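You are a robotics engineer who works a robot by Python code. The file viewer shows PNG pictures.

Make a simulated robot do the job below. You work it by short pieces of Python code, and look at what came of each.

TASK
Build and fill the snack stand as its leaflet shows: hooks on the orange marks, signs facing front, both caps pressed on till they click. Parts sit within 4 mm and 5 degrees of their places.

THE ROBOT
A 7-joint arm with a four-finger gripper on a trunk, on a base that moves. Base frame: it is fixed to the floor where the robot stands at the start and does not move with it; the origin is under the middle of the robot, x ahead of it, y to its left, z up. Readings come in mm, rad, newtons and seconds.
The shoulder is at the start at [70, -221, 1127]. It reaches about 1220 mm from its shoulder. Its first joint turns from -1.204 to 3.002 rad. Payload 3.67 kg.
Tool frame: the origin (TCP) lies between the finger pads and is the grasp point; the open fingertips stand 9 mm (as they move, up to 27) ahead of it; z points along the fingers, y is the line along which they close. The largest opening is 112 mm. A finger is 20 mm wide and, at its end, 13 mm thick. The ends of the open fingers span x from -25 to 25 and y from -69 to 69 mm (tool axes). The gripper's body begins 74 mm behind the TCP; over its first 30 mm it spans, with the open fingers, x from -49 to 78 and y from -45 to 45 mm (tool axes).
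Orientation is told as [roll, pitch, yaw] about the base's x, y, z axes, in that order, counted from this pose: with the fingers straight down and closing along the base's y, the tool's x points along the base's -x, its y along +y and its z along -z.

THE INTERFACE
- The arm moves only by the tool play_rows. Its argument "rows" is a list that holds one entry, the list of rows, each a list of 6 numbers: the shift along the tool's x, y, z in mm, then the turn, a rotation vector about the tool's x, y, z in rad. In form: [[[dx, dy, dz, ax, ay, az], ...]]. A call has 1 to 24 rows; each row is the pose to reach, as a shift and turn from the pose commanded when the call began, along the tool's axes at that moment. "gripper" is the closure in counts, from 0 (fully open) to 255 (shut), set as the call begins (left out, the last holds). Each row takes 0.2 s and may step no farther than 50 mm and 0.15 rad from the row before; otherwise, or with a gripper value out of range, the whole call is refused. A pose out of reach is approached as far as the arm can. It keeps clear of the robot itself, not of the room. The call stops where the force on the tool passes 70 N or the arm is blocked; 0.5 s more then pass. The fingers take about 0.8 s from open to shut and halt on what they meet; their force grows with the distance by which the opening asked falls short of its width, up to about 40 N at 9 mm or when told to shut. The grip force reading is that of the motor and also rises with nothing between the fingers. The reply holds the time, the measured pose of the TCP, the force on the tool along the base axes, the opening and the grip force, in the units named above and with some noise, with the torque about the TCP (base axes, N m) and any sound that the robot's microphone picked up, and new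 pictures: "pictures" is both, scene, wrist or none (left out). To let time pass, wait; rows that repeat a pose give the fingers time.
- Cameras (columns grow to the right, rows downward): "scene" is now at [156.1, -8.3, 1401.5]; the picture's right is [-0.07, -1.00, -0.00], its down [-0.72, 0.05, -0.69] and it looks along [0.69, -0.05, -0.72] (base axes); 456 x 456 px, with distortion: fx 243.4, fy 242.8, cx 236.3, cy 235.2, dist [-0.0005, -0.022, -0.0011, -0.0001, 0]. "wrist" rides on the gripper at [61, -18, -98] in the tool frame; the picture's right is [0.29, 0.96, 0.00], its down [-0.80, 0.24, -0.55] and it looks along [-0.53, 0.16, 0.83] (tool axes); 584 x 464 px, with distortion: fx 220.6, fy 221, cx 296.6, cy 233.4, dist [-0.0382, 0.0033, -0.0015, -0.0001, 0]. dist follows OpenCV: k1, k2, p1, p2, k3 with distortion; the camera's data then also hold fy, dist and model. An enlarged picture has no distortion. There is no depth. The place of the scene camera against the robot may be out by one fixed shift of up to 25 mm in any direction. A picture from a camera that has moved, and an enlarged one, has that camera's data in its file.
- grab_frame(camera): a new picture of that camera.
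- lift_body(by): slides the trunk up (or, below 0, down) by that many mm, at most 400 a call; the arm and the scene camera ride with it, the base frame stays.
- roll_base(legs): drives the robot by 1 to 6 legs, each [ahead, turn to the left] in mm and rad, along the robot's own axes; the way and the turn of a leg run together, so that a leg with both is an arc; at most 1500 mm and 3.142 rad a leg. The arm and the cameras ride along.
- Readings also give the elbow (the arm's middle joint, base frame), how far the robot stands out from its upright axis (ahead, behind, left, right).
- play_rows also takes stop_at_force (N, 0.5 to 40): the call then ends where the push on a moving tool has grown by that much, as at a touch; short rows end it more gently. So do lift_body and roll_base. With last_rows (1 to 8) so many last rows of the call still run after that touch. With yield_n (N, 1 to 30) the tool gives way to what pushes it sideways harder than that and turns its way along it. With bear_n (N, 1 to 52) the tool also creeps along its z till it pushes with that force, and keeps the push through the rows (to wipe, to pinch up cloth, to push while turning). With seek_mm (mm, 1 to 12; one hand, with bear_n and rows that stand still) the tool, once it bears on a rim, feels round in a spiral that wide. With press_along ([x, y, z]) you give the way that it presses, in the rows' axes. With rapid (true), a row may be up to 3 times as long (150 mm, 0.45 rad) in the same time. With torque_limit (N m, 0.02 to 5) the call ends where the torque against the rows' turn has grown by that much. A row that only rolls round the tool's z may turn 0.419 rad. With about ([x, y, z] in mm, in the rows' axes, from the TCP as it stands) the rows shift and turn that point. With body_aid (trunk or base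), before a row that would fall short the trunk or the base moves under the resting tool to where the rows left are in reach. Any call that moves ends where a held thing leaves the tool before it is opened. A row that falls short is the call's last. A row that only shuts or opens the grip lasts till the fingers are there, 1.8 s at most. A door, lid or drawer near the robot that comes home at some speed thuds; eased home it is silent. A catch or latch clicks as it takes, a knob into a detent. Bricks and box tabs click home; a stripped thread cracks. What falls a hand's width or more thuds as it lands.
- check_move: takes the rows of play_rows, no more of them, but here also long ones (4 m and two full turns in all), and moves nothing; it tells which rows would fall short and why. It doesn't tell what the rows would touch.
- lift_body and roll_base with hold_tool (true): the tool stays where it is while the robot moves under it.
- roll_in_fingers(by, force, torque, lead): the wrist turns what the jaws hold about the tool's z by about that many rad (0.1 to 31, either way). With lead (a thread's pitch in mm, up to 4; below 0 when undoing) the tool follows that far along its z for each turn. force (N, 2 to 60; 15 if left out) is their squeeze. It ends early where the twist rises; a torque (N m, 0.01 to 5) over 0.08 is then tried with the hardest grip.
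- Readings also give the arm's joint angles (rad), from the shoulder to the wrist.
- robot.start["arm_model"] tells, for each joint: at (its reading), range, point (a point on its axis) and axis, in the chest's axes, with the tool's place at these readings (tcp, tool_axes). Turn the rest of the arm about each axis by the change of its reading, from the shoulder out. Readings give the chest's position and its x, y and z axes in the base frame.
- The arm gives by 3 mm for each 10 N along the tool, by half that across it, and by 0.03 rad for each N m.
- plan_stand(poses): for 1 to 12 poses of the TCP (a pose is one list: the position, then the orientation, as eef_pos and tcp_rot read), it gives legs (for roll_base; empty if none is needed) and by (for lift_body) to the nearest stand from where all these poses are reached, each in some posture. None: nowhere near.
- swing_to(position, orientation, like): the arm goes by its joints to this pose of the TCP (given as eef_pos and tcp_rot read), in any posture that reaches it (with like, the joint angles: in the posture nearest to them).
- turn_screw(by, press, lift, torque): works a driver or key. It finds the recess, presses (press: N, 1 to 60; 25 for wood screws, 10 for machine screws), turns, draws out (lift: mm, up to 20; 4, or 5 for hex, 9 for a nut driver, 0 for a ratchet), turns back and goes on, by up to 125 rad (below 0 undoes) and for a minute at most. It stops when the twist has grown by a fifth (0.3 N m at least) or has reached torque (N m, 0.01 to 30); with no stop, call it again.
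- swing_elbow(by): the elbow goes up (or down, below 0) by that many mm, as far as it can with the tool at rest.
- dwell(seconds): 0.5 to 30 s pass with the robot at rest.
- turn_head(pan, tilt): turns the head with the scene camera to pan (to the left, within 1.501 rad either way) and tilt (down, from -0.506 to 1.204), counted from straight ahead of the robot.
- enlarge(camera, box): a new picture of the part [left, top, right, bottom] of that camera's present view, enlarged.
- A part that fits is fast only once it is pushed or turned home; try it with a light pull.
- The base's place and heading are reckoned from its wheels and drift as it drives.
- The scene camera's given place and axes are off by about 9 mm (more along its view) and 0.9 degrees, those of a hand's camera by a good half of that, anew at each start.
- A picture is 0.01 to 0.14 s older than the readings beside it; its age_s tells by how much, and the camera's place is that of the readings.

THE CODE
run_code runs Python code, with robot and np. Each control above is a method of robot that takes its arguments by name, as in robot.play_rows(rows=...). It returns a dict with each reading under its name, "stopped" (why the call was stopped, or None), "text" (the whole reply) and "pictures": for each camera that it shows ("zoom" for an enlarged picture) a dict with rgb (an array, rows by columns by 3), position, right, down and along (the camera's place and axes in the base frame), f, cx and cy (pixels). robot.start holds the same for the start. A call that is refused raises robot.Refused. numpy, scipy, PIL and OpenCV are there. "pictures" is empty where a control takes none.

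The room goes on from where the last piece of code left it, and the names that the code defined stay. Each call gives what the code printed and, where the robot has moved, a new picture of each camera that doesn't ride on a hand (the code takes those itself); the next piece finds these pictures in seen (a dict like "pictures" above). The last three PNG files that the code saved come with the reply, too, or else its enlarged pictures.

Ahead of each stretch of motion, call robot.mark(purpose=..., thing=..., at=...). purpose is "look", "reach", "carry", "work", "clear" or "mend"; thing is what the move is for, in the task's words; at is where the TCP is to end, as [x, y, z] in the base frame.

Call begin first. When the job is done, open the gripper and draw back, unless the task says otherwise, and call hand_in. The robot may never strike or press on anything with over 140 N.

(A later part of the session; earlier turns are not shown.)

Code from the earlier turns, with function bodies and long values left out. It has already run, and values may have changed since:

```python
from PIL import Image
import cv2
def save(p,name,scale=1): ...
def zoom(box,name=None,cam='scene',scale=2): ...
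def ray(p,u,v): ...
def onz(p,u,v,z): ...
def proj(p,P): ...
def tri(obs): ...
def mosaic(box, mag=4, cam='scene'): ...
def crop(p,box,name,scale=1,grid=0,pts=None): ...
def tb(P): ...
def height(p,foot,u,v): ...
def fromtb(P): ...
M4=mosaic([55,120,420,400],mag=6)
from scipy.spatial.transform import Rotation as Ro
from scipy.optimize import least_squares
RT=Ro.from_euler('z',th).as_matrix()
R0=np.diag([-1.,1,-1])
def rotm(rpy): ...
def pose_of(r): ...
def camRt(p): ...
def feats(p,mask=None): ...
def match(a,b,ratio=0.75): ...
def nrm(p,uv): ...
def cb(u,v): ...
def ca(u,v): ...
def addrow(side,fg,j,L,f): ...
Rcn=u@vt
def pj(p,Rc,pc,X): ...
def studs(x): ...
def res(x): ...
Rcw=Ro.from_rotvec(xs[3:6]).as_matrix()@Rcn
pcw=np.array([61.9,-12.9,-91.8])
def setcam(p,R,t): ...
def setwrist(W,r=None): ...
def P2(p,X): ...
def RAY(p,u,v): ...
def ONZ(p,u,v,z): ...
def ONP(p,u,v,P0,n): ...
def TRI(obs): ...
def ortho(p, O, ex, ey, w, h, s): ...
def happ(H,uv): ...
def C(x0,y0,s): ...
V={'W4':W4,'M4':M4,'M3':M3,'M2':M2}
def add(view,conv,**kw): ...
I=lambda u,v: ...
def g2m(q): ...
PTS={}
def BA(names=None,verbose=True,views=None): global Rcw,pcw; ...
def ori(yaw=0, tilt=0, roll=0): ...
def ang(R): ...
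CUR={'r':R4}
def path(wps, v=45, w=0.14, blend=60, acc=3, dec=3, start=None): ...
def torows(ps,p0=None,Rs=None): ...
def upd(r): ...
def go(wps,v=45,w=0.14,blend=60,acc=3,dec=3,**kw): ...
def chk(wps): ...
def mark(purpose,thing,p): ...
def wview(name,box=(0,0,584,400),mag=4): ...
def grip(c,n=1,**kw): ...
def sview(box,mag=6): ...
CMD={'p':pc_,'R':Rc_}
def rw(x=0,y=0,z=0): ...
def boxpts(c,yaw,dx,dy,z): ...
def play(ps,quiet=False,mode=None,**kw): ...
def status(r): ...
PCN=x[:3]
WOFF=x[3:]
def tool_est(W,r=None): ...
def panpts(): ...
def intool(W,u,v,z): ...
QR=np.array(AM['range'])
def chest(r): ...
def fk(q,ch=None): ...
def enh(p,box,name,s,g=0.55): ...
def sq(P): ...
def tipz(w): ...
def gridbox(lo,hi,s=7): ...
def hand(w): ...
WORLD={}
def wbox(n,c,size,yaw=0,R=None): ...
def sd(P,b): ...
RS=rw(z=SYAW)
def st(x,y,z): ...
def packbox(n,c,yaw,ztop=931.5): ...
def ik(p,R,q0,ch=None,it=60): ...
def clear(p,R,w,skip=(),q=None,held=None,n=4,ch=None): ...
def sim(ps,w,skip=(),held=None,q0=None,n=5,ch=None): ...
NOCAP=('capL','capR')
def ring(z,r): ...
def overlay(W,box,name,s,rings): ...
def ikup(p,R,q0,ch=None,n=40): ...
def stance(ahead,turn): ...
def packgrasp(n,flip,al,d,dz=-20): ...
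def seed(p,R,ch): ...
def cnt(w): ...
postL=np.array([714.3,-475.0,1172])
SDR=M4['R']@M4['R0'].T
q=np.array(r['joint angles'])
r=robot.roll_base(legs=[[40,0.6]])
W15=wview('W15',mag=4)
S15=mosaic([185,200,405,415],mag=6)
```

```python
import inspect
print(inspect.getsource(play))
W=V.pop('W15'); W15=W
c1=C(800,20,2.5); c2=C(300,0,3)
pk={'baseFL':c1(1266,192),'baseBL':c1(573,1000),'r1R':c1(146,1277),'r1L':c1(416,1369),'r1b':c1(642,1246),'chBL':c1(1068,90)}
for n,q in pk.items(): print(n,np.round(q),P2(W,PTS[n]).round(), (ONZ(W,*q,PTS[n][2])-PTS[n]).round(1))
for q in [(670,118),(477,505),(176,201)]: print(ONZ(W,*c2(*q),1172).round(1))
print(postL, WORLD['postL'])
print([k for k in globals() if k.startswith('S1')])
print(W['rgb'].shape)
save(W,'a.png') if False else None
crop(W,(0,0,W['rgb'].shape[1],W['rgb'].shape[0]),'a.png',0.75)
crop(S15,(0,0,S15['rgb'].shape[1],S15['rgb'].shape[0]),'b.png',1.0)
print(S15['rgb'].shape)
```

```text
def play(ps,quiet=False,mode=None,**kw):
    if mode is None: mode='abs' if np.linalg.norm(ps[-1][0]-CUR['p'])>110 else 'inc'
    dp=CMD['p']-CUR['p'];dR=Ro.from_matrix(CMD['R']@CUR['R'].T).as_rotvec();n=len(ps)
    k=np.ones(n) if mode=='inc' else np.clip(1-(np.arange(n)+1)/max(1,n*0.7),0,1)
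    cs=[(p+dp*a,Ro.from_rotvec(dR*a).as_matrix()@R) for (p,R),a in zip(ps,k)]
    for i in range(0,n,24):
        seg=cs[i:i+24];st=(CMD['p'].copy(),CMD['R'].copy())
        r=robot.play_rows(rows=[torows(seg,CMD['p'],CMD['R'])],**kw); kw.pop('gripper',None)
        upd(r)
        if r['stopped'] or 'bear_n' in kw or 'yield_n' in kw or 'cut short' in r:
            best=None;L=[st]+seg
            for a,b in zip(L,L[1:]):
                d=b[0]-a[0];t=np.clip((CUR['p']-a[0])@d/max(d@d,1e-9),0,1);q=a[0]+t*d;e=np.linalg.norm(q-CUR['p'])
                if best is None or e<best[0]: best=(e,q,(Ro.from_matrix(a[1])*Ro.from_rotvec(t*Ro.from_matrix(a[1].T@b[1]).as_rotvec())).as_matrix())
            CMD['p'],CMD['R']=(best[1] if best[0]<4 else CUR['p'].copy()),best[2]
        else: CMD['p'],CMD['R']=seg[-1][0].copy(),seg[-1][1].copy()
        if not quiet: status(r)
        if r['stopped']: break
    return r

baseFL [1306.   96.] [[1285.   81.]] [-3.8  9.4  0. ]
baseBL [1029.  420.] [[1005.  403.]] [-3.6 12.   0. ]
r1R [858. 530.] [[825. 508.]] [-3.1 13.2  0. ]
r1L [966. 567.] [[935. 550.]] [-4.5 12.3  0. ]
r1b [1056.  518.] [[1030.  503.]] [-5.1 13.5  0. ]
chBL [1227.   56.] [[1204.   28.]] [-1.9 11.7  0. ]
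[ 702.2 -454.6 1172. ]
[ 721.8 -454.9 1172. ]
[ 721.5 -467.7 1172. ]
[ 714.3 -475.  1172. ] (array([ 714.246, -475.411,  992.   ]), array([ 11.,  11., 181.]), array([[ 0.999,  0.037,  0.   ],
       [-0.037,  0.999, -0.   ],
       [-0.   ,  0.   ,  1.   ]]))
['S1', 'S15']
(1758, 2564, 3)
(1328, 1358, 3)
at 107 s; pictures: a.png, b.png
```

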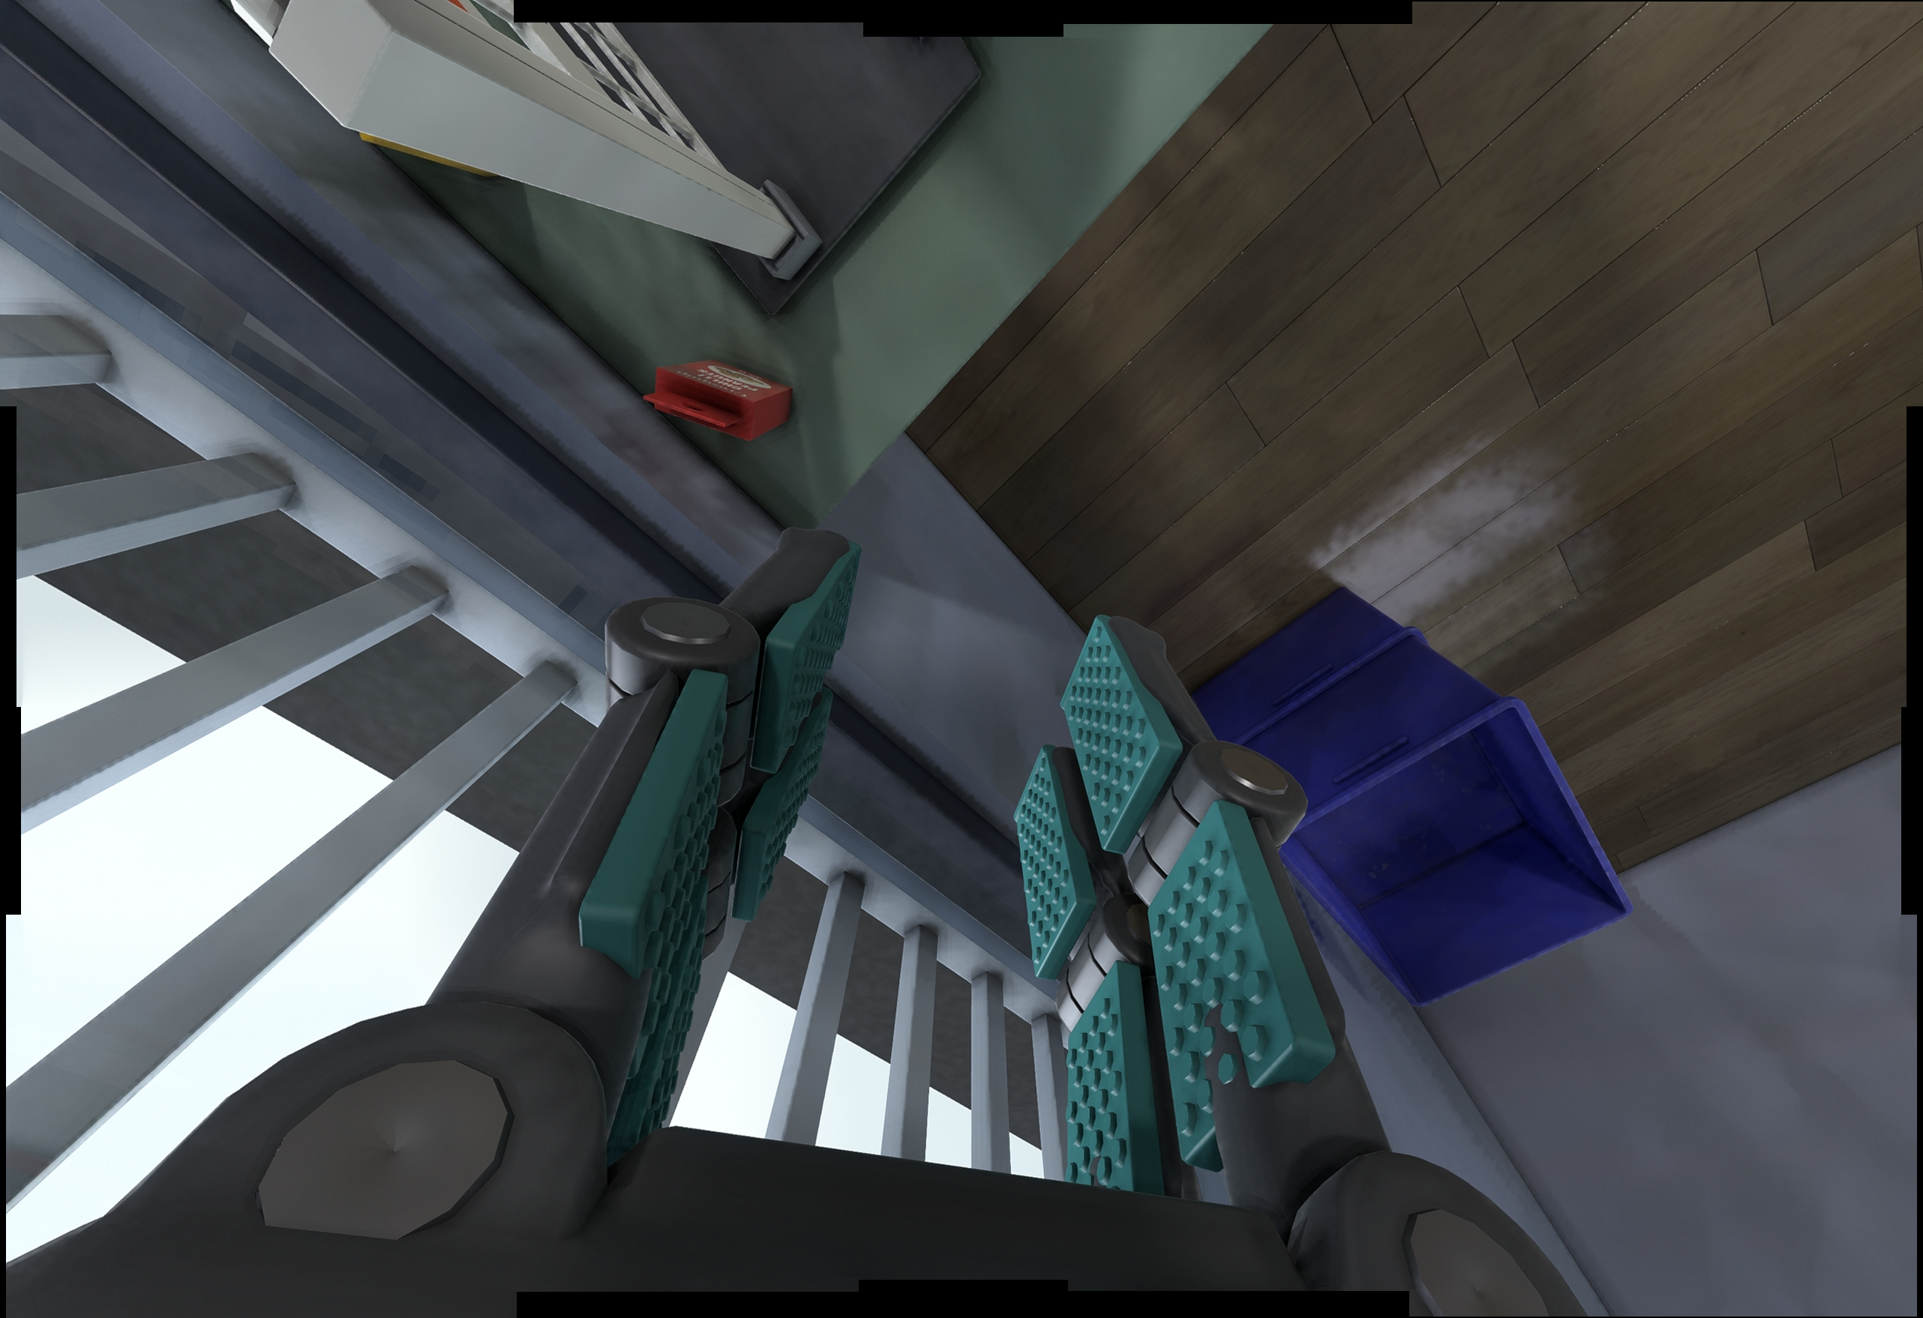

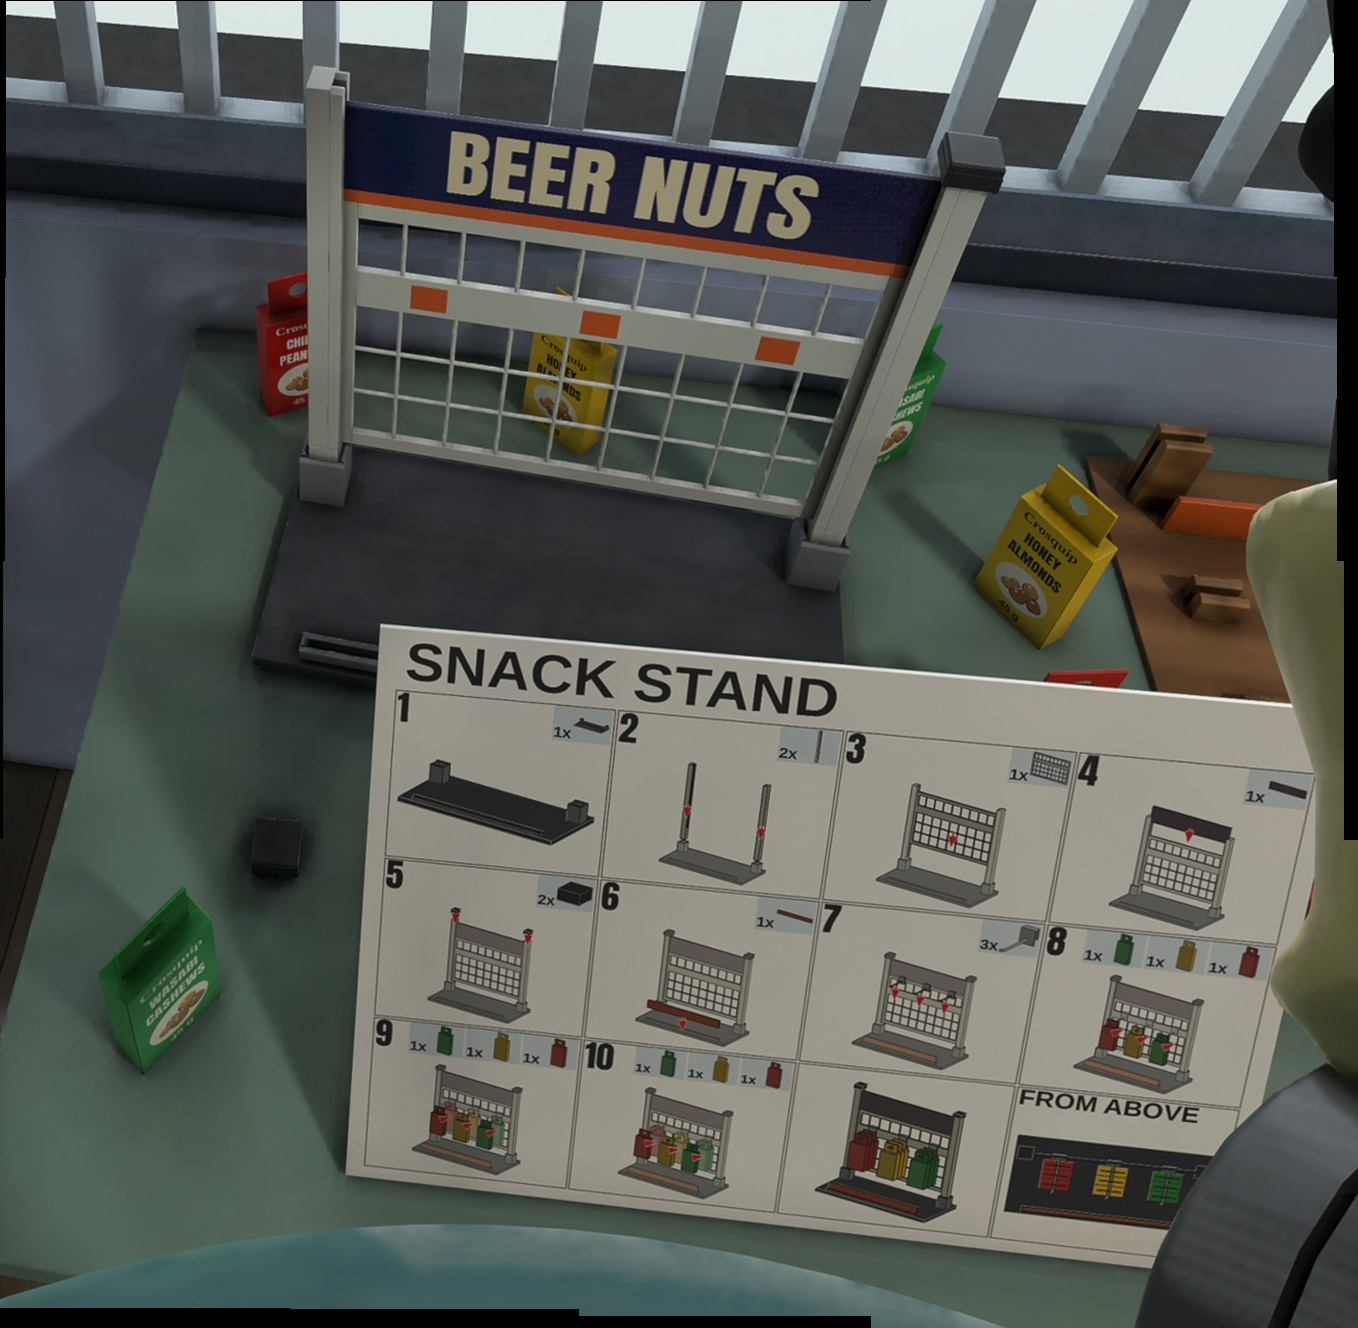

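```python
c3=C(0,0,1.2)
spk={k:c3(*v) for k,v in dict(leafTL=(457,753),leafBL=(416,1409),baseFL=(303,790),chBL=(365,760),r1L=(322,335),r1b=(323,498),y1b=(699,545),y2r=(1271,558),y2f=(1340,619),y2b=(1248,778),g2r=(220,1065),g2f=(134,1146),g1R=(1130,389),r3L=(1259,808),r3R=(1353,806),stTL=(1414,599),faTL=(1220,1361),faBL=(1205,1452)).items()}
Rs_,ts_=camRt(S15)
names=list(spk);X=np.array([PTS[n] for n in names]);U=np.array([spk[n] for n in names])
def res(x): return (pj(S15,Ro.from_rotvec(x[3:]*1e-3).as_matrix()@Rs_,ts_+x[:3],X)-U).ravel()
o=least_squares(res,np.zeros(6),loss='soft_l1');print(o.x.round(1))
for n,e in zip(names,res(o.x).reshape(-1,2)): print(n,e.round(1),end='; ')
Rsc,tsc=Ro.from_rotvec(o.x[3:]*1e-3).as_matrix()@Rs_,ts_+o.x[:3]
print()
# wrist
post=lambda x,y:np.array([714.3,-475,1172])+RS@[x,y,0]
wn=list(pk);Xw=np.array([PTS[n] for n in wn]+[post(-10,10),post(10,10)]);Uw=np.array([pk[n] for n in wn]+[c2(670,118),c2(477,505)])
c0=chest(CUR['r'])[0];print(c0)
def corr(x,p): 
    R=rw(z=np.degrees(x[2]*1e-3));return R@(p-c0)+c0+[x[0],x[1],0]
def resw(x):
    R=rw(z=np.degrees(x[2]*1e-3));e=(pj(W15,R@W15['R'],corr(x,W15['t']),Xw)-Uw);d=((Xw-W15['t'])@W15['R'])[:,2:3];return (e*d/W15['f']).ravel()
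ow=least_squares(resw,np.zeros(3),loss='soft_l1');print(ow.x.round(1),resw(ow.x).reshape(-1,2).round(1).tolist())
def resw2(x): return np.r_[resw(x),x[:2]/2.]
ow2=least_squares(resw2,np.zeros(3),loss='soft_l1');print(ow2.x.round(1),resw(ow2.x).reshape(-1,2).round(1).tolist())
print(Ro.from_matrix(SDR).as_rotvec()*1e3)
for k in('M2','M3','M4'):
    p=V[k];R,t=camRt(p);print(k,(p['t']-t).round(1),(Ro.from_matrix(R.T@p['R']).as_rotvec()*1e3).round(1),R[:,2].round(2))
print('now',(Ro.from_matrix(Rs_.T@Rsc).as_rotvec()*1e3).round(1),Rs_[:,2])
```

```text
[ -3.7  -3.  -15.1   1.1   0.6 -10.7]
leafTL [0.1 1.2]; leafBL [-1.4 -0.1]; baseFL [-0.5 -1.3]; chBL [-0.8 -1.7]; r1L [-1.6  2.8]; r1b [0.3 0.6]; y1b [-2.7  0.5]; y2r [-0.6 -0. ]; y2f [0.9 0.3]; y2b [0.4 0.1]; g2r [ 0.7 -0.1]; g2f [ 4.6 -0.3]; g1R [ 0.3 -0.5]; r3L [-0.4  0.1]; r3R [ 0.2 -2. ]; stTL [1.  0.3]; faTL [ 1.9 -0.3]; faBL [-2.3  0.5]; 
[ -46.004 -618.568 1387.7  ]
[  1.2  -0.7 -14.1] [[-0.1, 0.2], [-0.0, -0.1], [-0.1, -0.7], [-0.1, 0.4], [-1.6, -0.3], [-0.4, -3.5], [1.6, 0.4], [1.3, 0.6]]
[  1.   -0.  -14.9] [[-0.2, 0.1], [-0.0, -0.0], [-0.1, -0.6], [-0.1, 0.5], [-1.6, -0.3], [-0.6, -3.5], [1.6, 0.4], [1.3, 0.6]]
[ 0.001 -2.505  5.025]
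M2 [-41.6  11.4 -13.8] [ -0.2 -16.4 -17.7] [ 0.46 -0.52 -0.72]
M3 [ -7.7  -1.5 -16.9] [ 1.5 -3.1 -1.7] [ 0.69 -0.06 -0.72]
M4 [ -9.7  -1.6 -16.4] [ 2.3 -4.4 -2.7] [ 0.66 -0.31 -0.68]
now [-0.4  7.   8.2] [ 0.72   0.132 -0.681]
at 107 s; pictures: none, as the robot has not moved
```

```python
RT_old=RT.copy()
dlt=-14.6e-3; Rd=rw(z=np.degrees(dlt)); sh=np.array([1.1,-0.3,0])
RT=RT_old@Rd.T; TT=c0+sh-Rd@c0
def pose_of(r): return RT.T@np.array(r['eef_pos'],float)+TT, RT.T@rotm(r['tcp_rot'])
def camRt(p):
    R=np.stack([p['right'],p['down'],p['along']],1).astype(float); u,s,vt=np.linalg.svd(R); return RT.T@u@vt, RT.T@np.array(p['position'],float)+TT
def chest(r): return RT.T@np.array(r['chest position'])+TT,RT.T@np.array(r['chest axes']).T
def mark(purpose,thing,p): robot.mark(purpose=purpose,thing=thing,at=[round(float(x),1) for x in RT@(np.array(p,float)-TT)])
r=CUR['r'];upd(r);status(r)
Rc,pc=camRt(CUR['W']);print('WOFF now',(pc-Rc@Rcn.T@PCN-pose_of(r)[0]).round(2),WOFF)
CH=chest(r);print(CH, np.degrees(np.arctan2(CH[1][1,0],CH[1][0,0])))
f=fk(np.array(r['joint angles']));print(f[0].round(1),ang(f[1]).round(2),'elbow',f[2][3].round(),(RT.T@np.array(r['elbow'])+TT).round())
R_,t_=camRt(S15);SDR=Rsc@R_.T;SDT=tsc-t_;setcam(S15,Rsc,tsc);print(Ro.from_matrix(SDR).as_rotvec()*1e3,SDT)
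W15['tp'],W15['tR']=CUR['p'].copy(),CUR['R'].copy(); setcam(W15,W15['tR']@Rcw,W15['tp']+W15['tR']@pcw)
for n,q in pk.items(): print(n,(ONZ(W15,*q,PTS[n][2])-PTS[n]).round(1))
for q in [(670,118),(477,505),(176,201)]: print(ONZ(W15,*c2(*q),1172).round(1))
print(CMD['p'],ang(CMD['R']))
Z=sview((95,240,135,290),mag=12) if False else None
pts=[P2(S15,p)[0] for p in boxpts((460.7,-488.6),5.3,26.4,26.4,814.5)]
enh(S15,(220,780,340,900),'a.png',8); a=np.array(Image.open('a.png'))
for q in pts: cv2.drawMarker(a,(int((q[0]-220+.5)*8),int((q[1]-780+.5)*8)),(255,0,255),cv2.MARKER_CROSS,12,1)
Image.fromarray(a).save('a.png')
print(r['text'])
```

```text
t=107.5 p [ 703.3 -322.9 1249.7] ypr [32.03  0.15  0.29] F [-0.5 -0.2 -0.3] T [ 0.04 -0.03 -0.03] w 44.0 gf 0.0 stop: None {}
WOFF now [-1.02  0.64  0.08] [-0.971  1.332  0.373]
(array([ -44.904, -618.868, 1387.7  ]), array([[ 0.832, -0.555,  0.   ],
       [ 0.555,  0.832, -0.001],
       [ 0.001,  0.001,  1.   ]])) 33.67946220395401
[ 702.4 -322.6 1249.7] [32.02  0.03  0.2 ] elbow [ 602. -770. 1621.] [ 603. -767. 1617.]
[1.108 0.598 3.896] [ -5.431  -0.537 -15.12 ]
baseFL [-0.2  0.   0. ]
baseBL [0. 0. 0.]
r1R [ 0.4  0.4 -0. ]
r1L [-0.4 -0.2  0. ]
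r1b [-1.   1.2  0. ]
chBL [1.3 2.1 0. ]
[ 705.6 -465.8 1172. ]
[ 725.2 -466.4 1172. ]
[ 724.7 -479.2 1172. ]
[ 703.248 -808.239 1249.737] [-2.049  0.199  0.325]
clock: 107.5
eef_pos: [717.3, 263.3, 1249.8]
tcp_rot: [0.005, -0.002, 1.344]
wrist_force: [-0.2, -0.5, -0.3]
wrist_torque: [0.05, 0.01, -0.03]
gripper_width: 44.0
grasp_force: 0.0
joint angles: [2.168, 0.583, 0.869, 1.679, -1.087, -1.215, 0.86]
elbow: [961.2, -121.9, 1617.5]
trunk travel left (down, up): [-836.0, 4.0]
robot x, y, heading: [397.6, -476.7, 1.373]
stands out: [849.0, 280.0, 300.0, 584.0]
chest position: [398.3, -475.5, 1387.7]
chest axes: [[0.1956, 0.9807, 0.0006], [-0.9807, 0.1956, 0.001], [0.0009, -0.0008, 1.0]]
head pan, tilt: [-0.422, 0.749]
at 107 s; pictures: a.png
```

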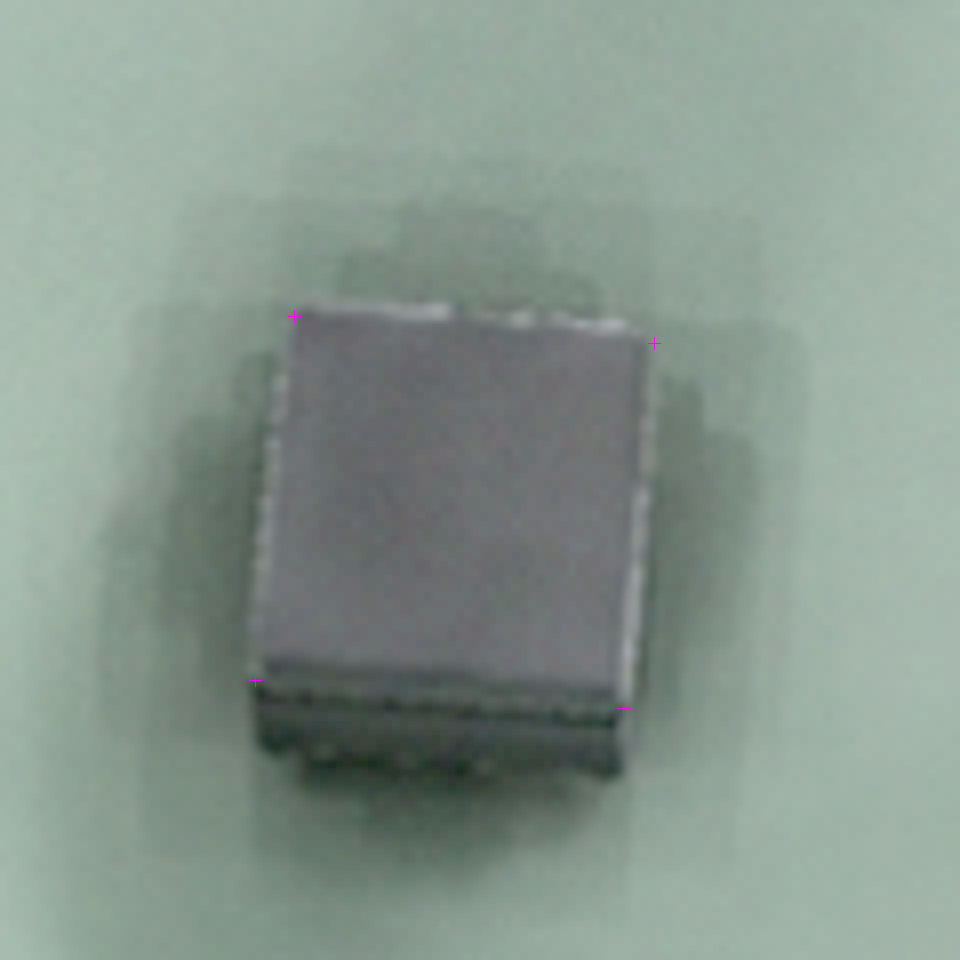

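```python
CMD['p'],CMD['R']=CUR['p'].copy(),CUR['R'].copy()
print(QR.round(2)); print(NOCAP)
q=np.array(CUR['r']['joint angles']);print('joints',fk(q)[2].round())
cap2=np.array([461.4,-488.7,831])
for yaw,t,ro in((5.3,0,0),(5.3,0,2.5),(5.3,0,-2.5),(-84.7,8,0),(-84.7,4,0),(95.3,-8,0)):
    R=ori(yaw,t,ro)
    ps=path([(cap2+[30,45,260],R),(cap2+[0,10,70],R,30),(cap2,R)])
    print(yaw,t,ro,R[:,2].round(2));qq=sim(ps,40,skip=('capL','finger:table'));print('  elbow',fk(qq)[2][3].round(),'wrist',fk(qq)[2][5].round())
    qu,e=ikup(CUR['p'],CUR['R'],q);qq=sim(ps,40,skip=('capL','finger:table'),q0=qu);print('  elbow',fk(qq)[2][3].round())
print(qu.round(2),fk(qu)[2][3].round())
print(WORLD['leaflet'])
```

```text
[[-1.15  2.97]
 [-0.4   2.57]
 [-2.57  2.57]
 [ 0.03  2.51]
 [-2.86  2.86]
 [-2.01  2.01]
 [-3.    3.  ]]
('capL', 'capR')
joints [[  89. -693. 1388.]
 [ 136. -764. 1388.]
 [ 273. -776. 1461.]
 [ 602. -770. 1621.]
 [ 657. -626. 1584.]
 [ 703. -323. 1471.]
 [ 703. -323. 1416.]]
5.3 0 0 [ 0.  0. -1.]
15 rows; ik err 0.1 q [ 1.74  0.52  0.51  2.15 -2.11 -0.7   2.29] [(-0.8, 'forearm', 'leaflet', 14), (9.7, 'body', 'leaflet', 14), (11.4, 'cam', 'leaflet', 14), (30.0, 'knuckle', 'leaflet', 10), (35.3, 'cam', 'g2', 14)]
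  elbow [ 653. -713. 1433.] wrist [ 461. -489. 1053.]
15 rows; ik err 0.1 q [ 1.91 -0.06  0.07  2.15  0.21  0.24  0.37] [(9.2, 'forearm', 'leaflet', 14), (9.7, 'body', 'leaflet', 14), (11.4, 'cam', 'leaflet', 14), (30.0, 'knuckle', 'leaflet', 10), (35.3, 'cam', 'g2', 14)]
  elbow [ 536. -460. 1527.]
5.3 0 2.5 [-0.    0.04 -1.  ]
15 rows; ik err 0.1 q [ 1.73  0.56  0.52  2.16 -2.16 -0.69  2.3 ] [(-9.6, 'forearm', 'leaflet', 14), (0.8, 'body', 'leaflet', 14), (6.4, 'cam', 'leaflet', 14), (27.4, 'knuckle', 'leaflet', 10), (36.0, 'body', 'g2', 14)]
  elbow [ 655. -733. 1426.] wrist [ 462. -498. 1052.]
15 rows; ik err 0.1 q [1.91 0.01 0.09 2.16 0.19 0.28 0.34] [(-0.3, 'forearm', 'leaflet', 14), (0.8, 'body', 'leaflet', 14), (6.4, 'cam', 'leaflet', 14), (27.4, 'knuckle', 'leaflet', 10), (36.0, 'body', 'g2', 14)]
  elbow [ 554. -485. 1525.]
5.3 0 -2.5 [ 0.   -0.04 -1.  ]
15 rows; ik err 0.1 q [ 1.75  0.48  0.49  2.14 -2.05 -0.7   2.28] [(8.2, 'forearm', 'leaflet', 14), (16.4, 'cam', 'leaflet', 14), (19.4, 'body', 'leaflet', 14), (32.2, 'cam', 'g2', 14), (32.8, 'knuckle', 'leaflet', 10)]
  elbow [ 650. -694. 1439.] wrist [ 461. -479. 1052.]
15 rows; ik err 0.1 q [ 1.92 -0.12  0.05  2.14  0.22  0.2   0.4 ] [(16.4, 'cam', 'leaflet', 14), (18.7, 'forearm', 'leaflet', 14), (19.4, 'body', 'leaflet', 14), (32.2, 'cam', 'g2', 14), (32.8, 'knuckle', 'leaflet', 10)]
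  elbow [ 516. -436. 1529.]
-84.7 8 0 [ 0.01 -0.14 -0.99]
22 rows; ik err 0.2 q [ 1.92 -0.35 -0.06  2.11 -0.64  0.13  2.99] [(20.8, 'body', 'g2', 21), (22.6, 'knuckle', 'g2', 21), (31.1, 'body', 'leaflet', 19), (31.2, 'body', 'g2t', 21), (32.9, 'knuckle', 'g2t', 20)]
  elbow [ 433. -357. 1520.] wrist [ 459. -458. 1050.]
22 rows; ik err 0.2 q [ 1.92 -0.19  0.04  2.11  0.67  0.14  1.59] [(20.8, 'body', 'g2', 21), (22.6, 'knuckle', 'g2', 21), (31.1, 'body', 'leaflet', 19), (31.2, 'body', 'g2t', 21), (32.9, 'knuckle', 'g2t', 20)]
  elbow [ 492. -410. 1528.]
-84.7 4 0 [ 0.01 -0.07 -1.  ]
22 rows; ik err 0.2 q [ 1.91 -0.33 -0.08  2.13 -0.66  0.22  2.99] [(21.4, 'body', 'g2', 21), (23.5, 'body', 'leaflet', 19), (23.9, 'knuckle', 'g2', 21), (24.5, 'forearm', 'leaflet', 21), (31.2, 'body', 'g2t', 21)]
  elbow [ 439. -361. 1520.] wrist [ 460. -473. 1052.]
22 rows; ik err 0.2 q [1.9  0.02 0.15 2.13 0.85 0.28 1.27] [(21.4, 'body', 'g2', 21), (23.5, 'body', 'leaflet', 19), (23.9, 'knuckle', 'g2', 21), (24.0, 'forearm', 'leaflet', 21), (31.2, 'body', 'g2t', 21)]
  elbow [ 559. -491. 1523.]
95.3 -8 0 [ 0.01 -0.14 -0.99]
16 rows; ik err 0.1 q [ 1.67  0.55  0.63  2.11 -1.95 -0.9   0.58] [(20.1, 'forearm', 'leaflet', 15), (20.8, 'body', 'g2', 15), (21.3, 'cam', 'leaflet', 12), (22.6, 'knuckle', 'g2', 15), (31.2, 'body', 'g2t', 15)]
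  elbow [ 655. -722. 1402.] wrist [ 459. -458. 1050.]
16 rows; ik err 0.2 q [ 1.92 -0.32 -0.05  2.11 -0.45  0.12 -0.35] [(20.8, 'body', 'g2', 15), (21.3, 'cam', 'leaflet', 12), (22.6, 'knuckle', 'g2', 15), (31.2, 'body', 'g2t', 15), (32.9, 'knuckle', 'g2t', 14)]
  elbow [ 443. -365. 1522.]
[ 2.49 -0.04  0.06  1.68 -0.   -0.8   0.1 ] [ 411. -553. 1777.]
(array([ 398.792, -756.915,  934.191]), array([  2.5  , 209.963, 149.864]), array([[ 0.864, -0.071,  0.499],
       [ 0.063,  0.997,  0.033],
       [-0.5  ,  0.002,  0.866]]))
at 107 s; pictures: none, as the robot has not moved
```

```python
def tobase(p,R): return [round(float(x),2) for x in RT@(np.array(p,float)-TT)],[round(float(x),4) for x in Ro.from_matrix(RT@R@R0.T).as_euler('xyz')]
print(tobase(CUR['p'],CUR['R']),CUR['r']['eef_pos'],CUR['r']['tcp_rot'])
def jsim(q1,w,skip=(),held=None,n=4,q0=None):
    q0=np.array(CUR['r']['joint angles']) if q0 is None else q0;best={}
    for i,t in enumerate(np.linspace(0,1,21)):
        q=q0+(q1-q0)*t;p,R=fk(q)[:2]
        if i%5==0: print('  ',p.round(),ang(R).round())
        for d,a,b in clear(p,R,w,skip,q,held,6):
            if (a,b) not in best or d<best[(a,b)][0]: best[(a,b)]=(d,a,b,i)
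    print(sorted(best.values())[:n])
Rg=ori(5.3,0,-2)
pv=cap2+[25,55,230]
q1,e=ikup(pv,Rg,[2.0,0,0,2.0,0.1,-0.2,0.4]);print(q1.round(2),e,fk(q1)[2][3].round())
jsim(q1,44)
ps=path([(cap2+[0,10,70],Rg,30),(cap2,Rg)],start=(pv,Rg));qq=sim(ps,40,skip=('capL','finger:table'),q0=q1)
```

```text
([717.53, 263.04, 1249.65], [0.005, -0.0025, 1.3452]) [717.3, 263.3, 1249.8] [0.005, -0.002, 1.344]
[ 2.42 -0.12  0.13  2.25 -0.14 -0.18  0.81] 0.00016572072418882987 [ 405. -503. 1750.]
   [ 702. -323. 1250.] [32.  0.  0.]
   [ 587. -294. 1180.] [35. -6.  4.]
   [ 507. -314. 1120.] [ 30. -10.   5.]
   [ 474. -364. 1077.] [19. -9.  2.]
   [ 486. -434. 1061.] [ 5.  0. -2.]
[(66.7, 'knuckle', 'leaflet', 20), (71.6, 'finger', 'leaflet', 20), (94.0, 'body', 'leaflet', 20), (105.9, 'finger', 'capL', 0)]
8 rows; ik err 0.2 q [ 1.92 -0.18  0.    2.14 -0.15  0.21  0.81] [(15.4, 'cam', 'leaflet', 7), (16.7, 'forearm', 'leaflet', 7), (17.5, 'body', 'leaflet', 7), (32.8, 'cam', 'g2', 7), (34.7, 'knuckle', 'leaflet', 4)]
at 107 s; pictures: none, as the robot has not moved
```

```python
def swing(p,R,like):
    a,b=tobase(p,R);r=robot.swing_to(position=a,orientation=b,like=[round(float(x),3) for x in like]);upd(r);status(r);CMD['p'],CMD['R']=np.array(p,float),R.copy();print('q',r['joint angles']);return r
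mark('reach','second cap',cap2)
pv=cap2+[15,40,170]
q1,e=ikup(pv,Rg,[2.0,0,0,2.0,0.1,-0.2,0.4]);print(q1.round(2));jsim(q1,44)
r=swing(pv,Rg,q1)
W16=wview(None)
pts=[P2(W16,p)[0] for p in boxpts((460.7,-488.6),5.3,26.4,26.4,814.5)]
print(np.round(pts))
crop(W16,(0,0,W16['rgb'].shape[1],W16['rgb'].shape[0]),'a.png',0.6,pts=pts+[P2(W16,PTS[k])[0] for k in('leafTL','leafBL','g2f','g2r','baseFL','chFL','footL')])
c=np.mean(pts,0);crop(W16,(c[0]-100,c[1]-100,c[0]+100,c[1]+100),'b.png',4,pts=pts)
```

```text
[ 2.29 -0.14  0.11  2.25 -0.35 -0.06  1.02]
   [ 702. -323. 1250.] [32.  0.  0.]
   [ 592. -294. 1156.] [33. -5.  4.]
   [ 511. -318. 1078.] [28. -9.  4.]
   [ 472. -375. 1023.] [18. -8.  1.]
   [ 476. -449. 1001.] [ 5.  0. -2.]
[(50.0, 'knuckle', 'leaflet', 20), (50.1, 'body', 'leaflet', 20), (60.7, 'finger', 'leaflet', 20), (75.0, 'cam', 'leaflet', 20)]
t=110.9 p [ 477.  -448.8 1000.8] ypr [ 5.27  0.05 -1.77] F [-0.4 -0.4  0. ] T [-0.02 -0.01  0.01] w 44.0 gf 0.0 stop: None {}
q [2.295, -0.136, 0.112, 2.257, -0.349, -0.052, 1.018]
[[1224.  638.]
 [1136.  610.]
 [1153.  510.]
 [1246.  541.]]
at 111 s; pictures: scene, a.png, b.png
```

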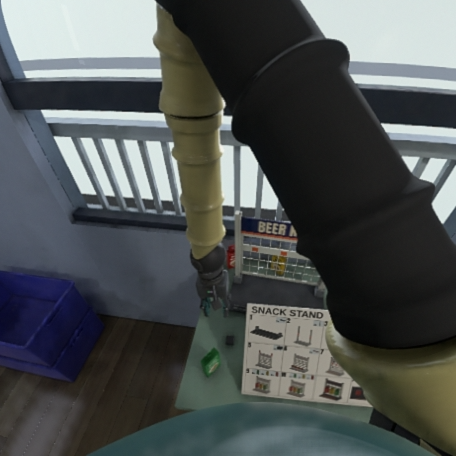

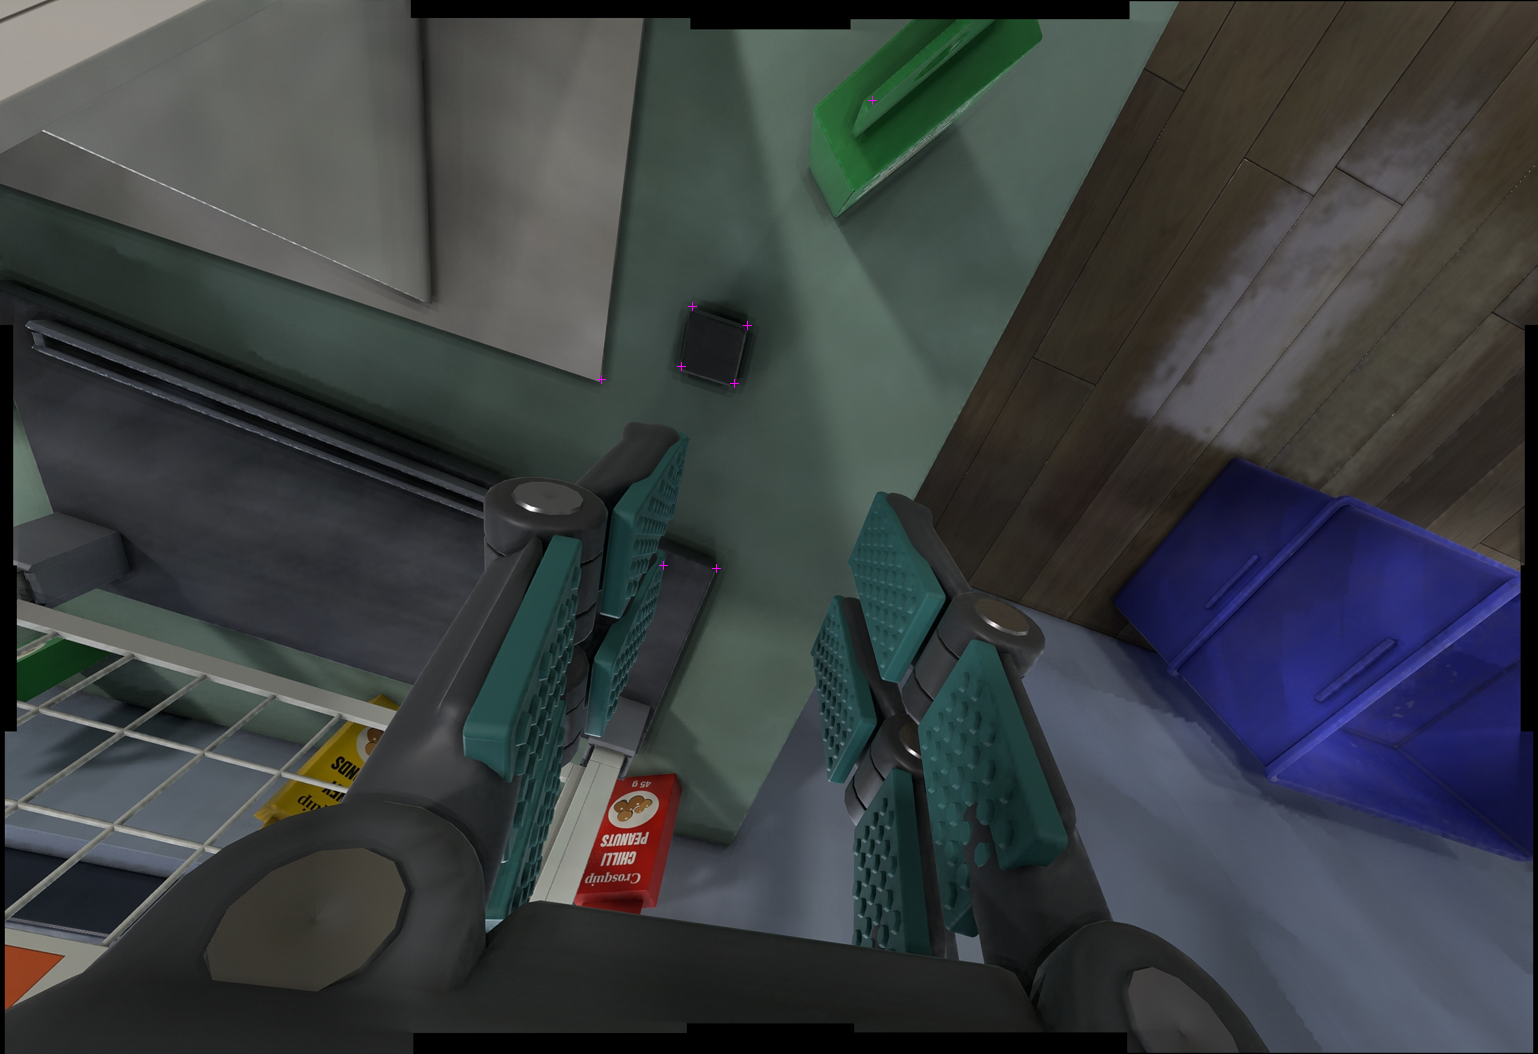

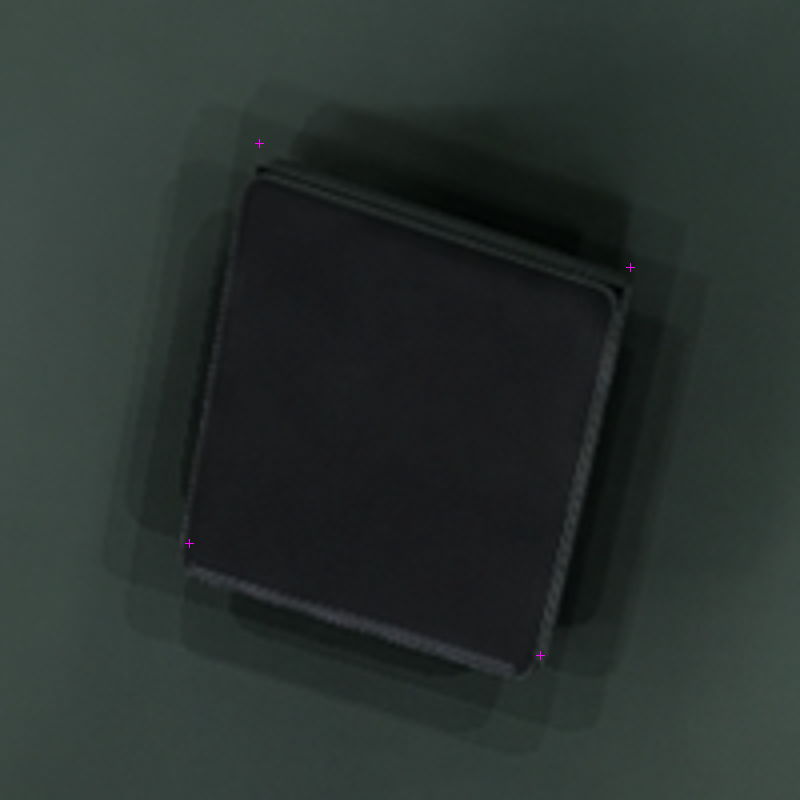

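```python
cc=C(int(c[0]-100),int(c[1]-100),4)
Q=np.array([ONZ(W16,*cc(*q),814.5) for q in[(252,170),(626,292),(532,680),(184,572)]]);print(Q.round(1),Q.mean(0))
cap2=np.r_[Q.mean(0)[:2],831]
ps=path([(cap2+[0,8,75],Rg,30),(cap2+[0,0,22],Rg)],v=35);sim(ps,40,skip=('capL','finger:table'))
r=play(ps,gripper=cnt(40));print(r['joint angles'])
W17=wview(None,(150,60,450,360))
pts=[P2(W17,p)[0] for p in boxpts(cap2,5.3,26.4,26.4,814.5)]
c=np.mean(pts,0);crop(W17,(c[0]-200,c[1]-200,c[0]+200,c[1]+200),'b.png',2.5,pts=pts);print(c)
S=sview((170,250,300,380));crop(S,(0,0,S['rgb'].shape[1],S['rgb'].shape[0]),'a.png',1)
```

```text
[[ 450.5 -503.   814.5]
 [ 447.9 -476.4  814.5]
 [ 474.5 -474.3  814.5]
 [ 477.1 -500.3  814.5]] [ 462.487 -488.485  814.5  ]
7 rows; ik err 0.1 q [ 1.96 -0.22 -0.01  2.17 -0.34  0.2   1.02] [(17.1, 'cam', 'leaflet', 6), (17.5, 'body', 'leaflet', 4), (17.5, 'forearm', 'leaflet', 6), (32.7, 'knuckle', 'leaflet', 3), (39.4, 'cam', 'g2t', 6)]
t=112.6 p [ 464.5 -487.9  853.9] ypr [ 5.28 -0.07 -1.76] F [0.7 0.1 0.2] T [0.02 0.01 0.01] w 40.1 gf 0.1 stop: None {}
[1.969, -0.204, -0.005, 2.171, -0.309, 0.199, 0.984]
[582.149 575.879]
at 113 s; pictures: scene, b.png, a.png
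```

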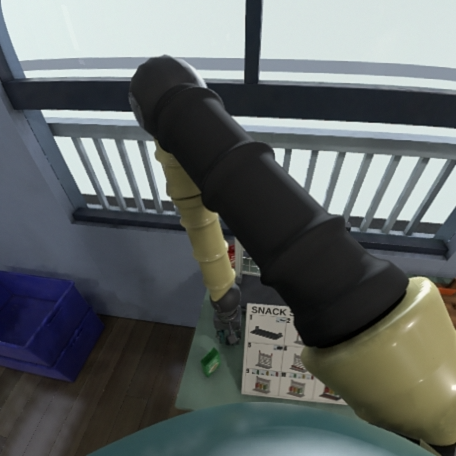

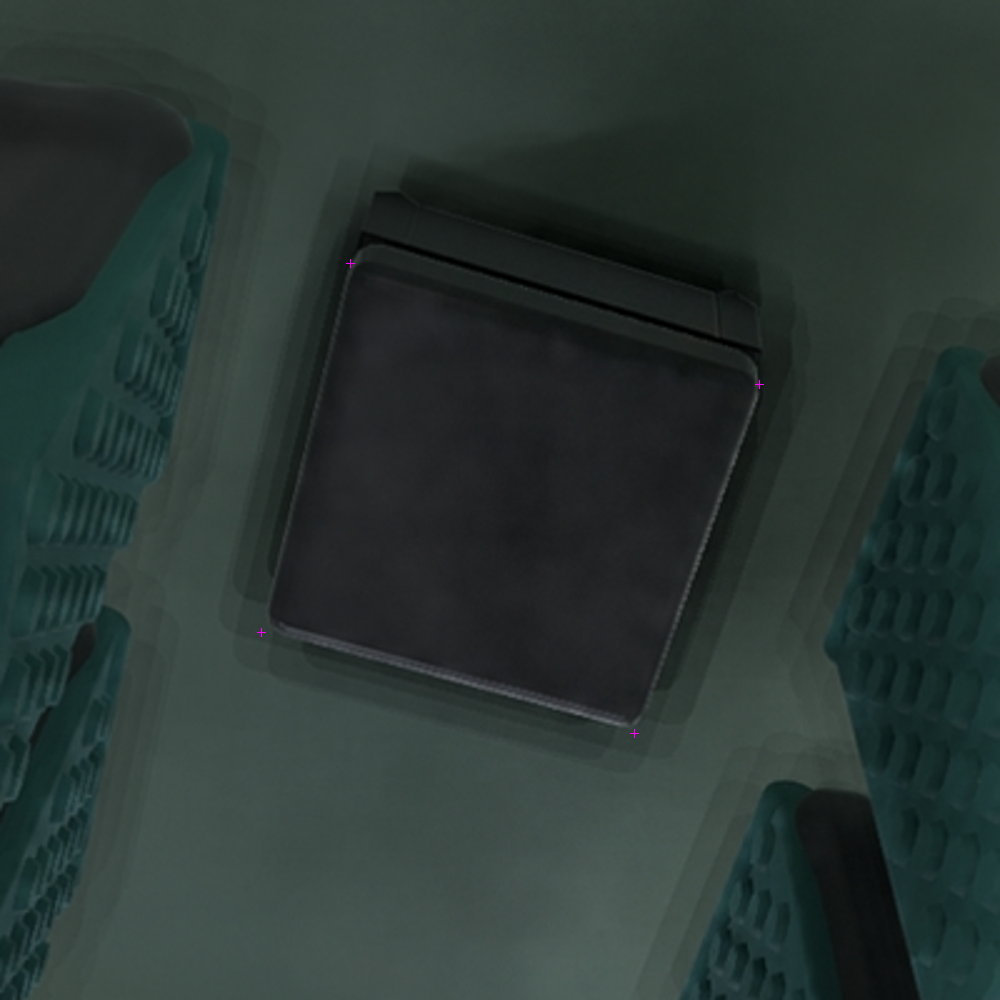

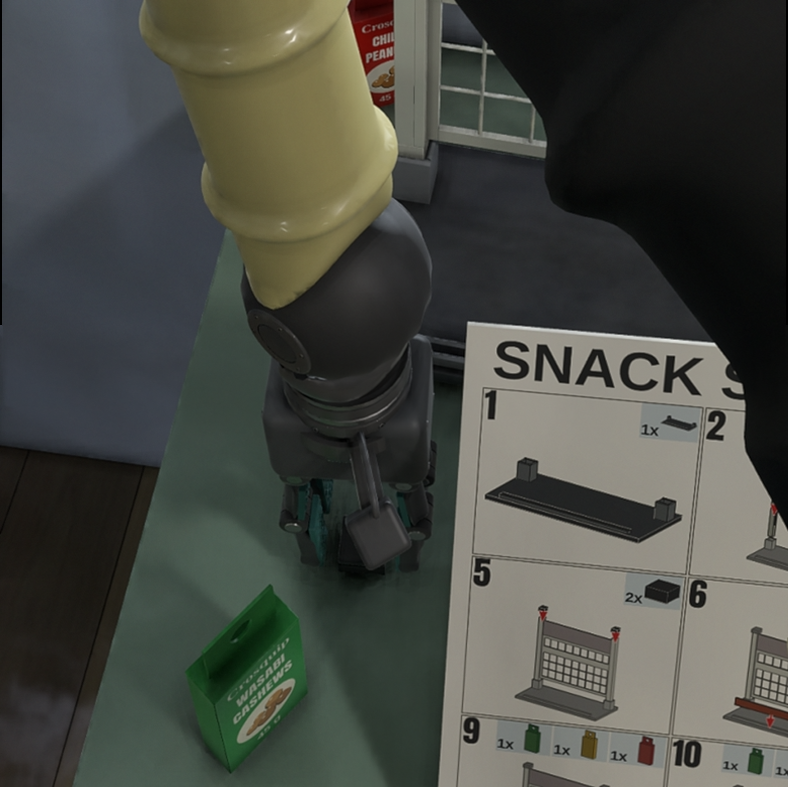

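```python
cc=C(int(c[0]-200),int(c[1]-200),2.5)
Q=np.array([ONZ(W17,*cc(*q),814.5) for q in[(353,257),(760,378),(634,728),(267,626)]]);print(Q.round(1),Q.mean(0))
Rg=ori(5.3,0,-0.8)
tc=Q.mean(0)-Rg[:,2]*16.5;print(tc)
r=go((tc,Rg),v=12,acc=1,dec=2,stop_at_force=8)
if not r['stopped']:
    r=grip(255)
    W18=wview(None,(150,60,450,360));enh(W18,(350,450,950,1050),'b.png',1.6)
```

```text
[[ 450.2 -502.8  814.5]
 [ 447.7 -476.7  814.5]
 [ 474.  -474.3  814.5]
 [ 476.3 -500.1  814.5]] [ 462.053 -488.482  814.5  ]
[ 462.032 -488.253  830.998]
t=113.9 p [ 461.1 -489.1  830.6] ypr [ 5.31  0.03 -1.24] F [ 0.8  0.2 -0.1] T [-0.03  0.    0.  ] w 40.1 gf 0.0 stop: None {}
t=114.5 p [ 461.4 -489.2  830.3] ypr [ 5.25  0.03 -1.24] F [-0.1 -0.2 -0.1] T [ 0.01 -0.04  0.06] w 27.1 gf 39.3 stop: None {'mean force': [0.4, 0.26, -0.22]}
at 114 s; pictures: scene, b.png
```

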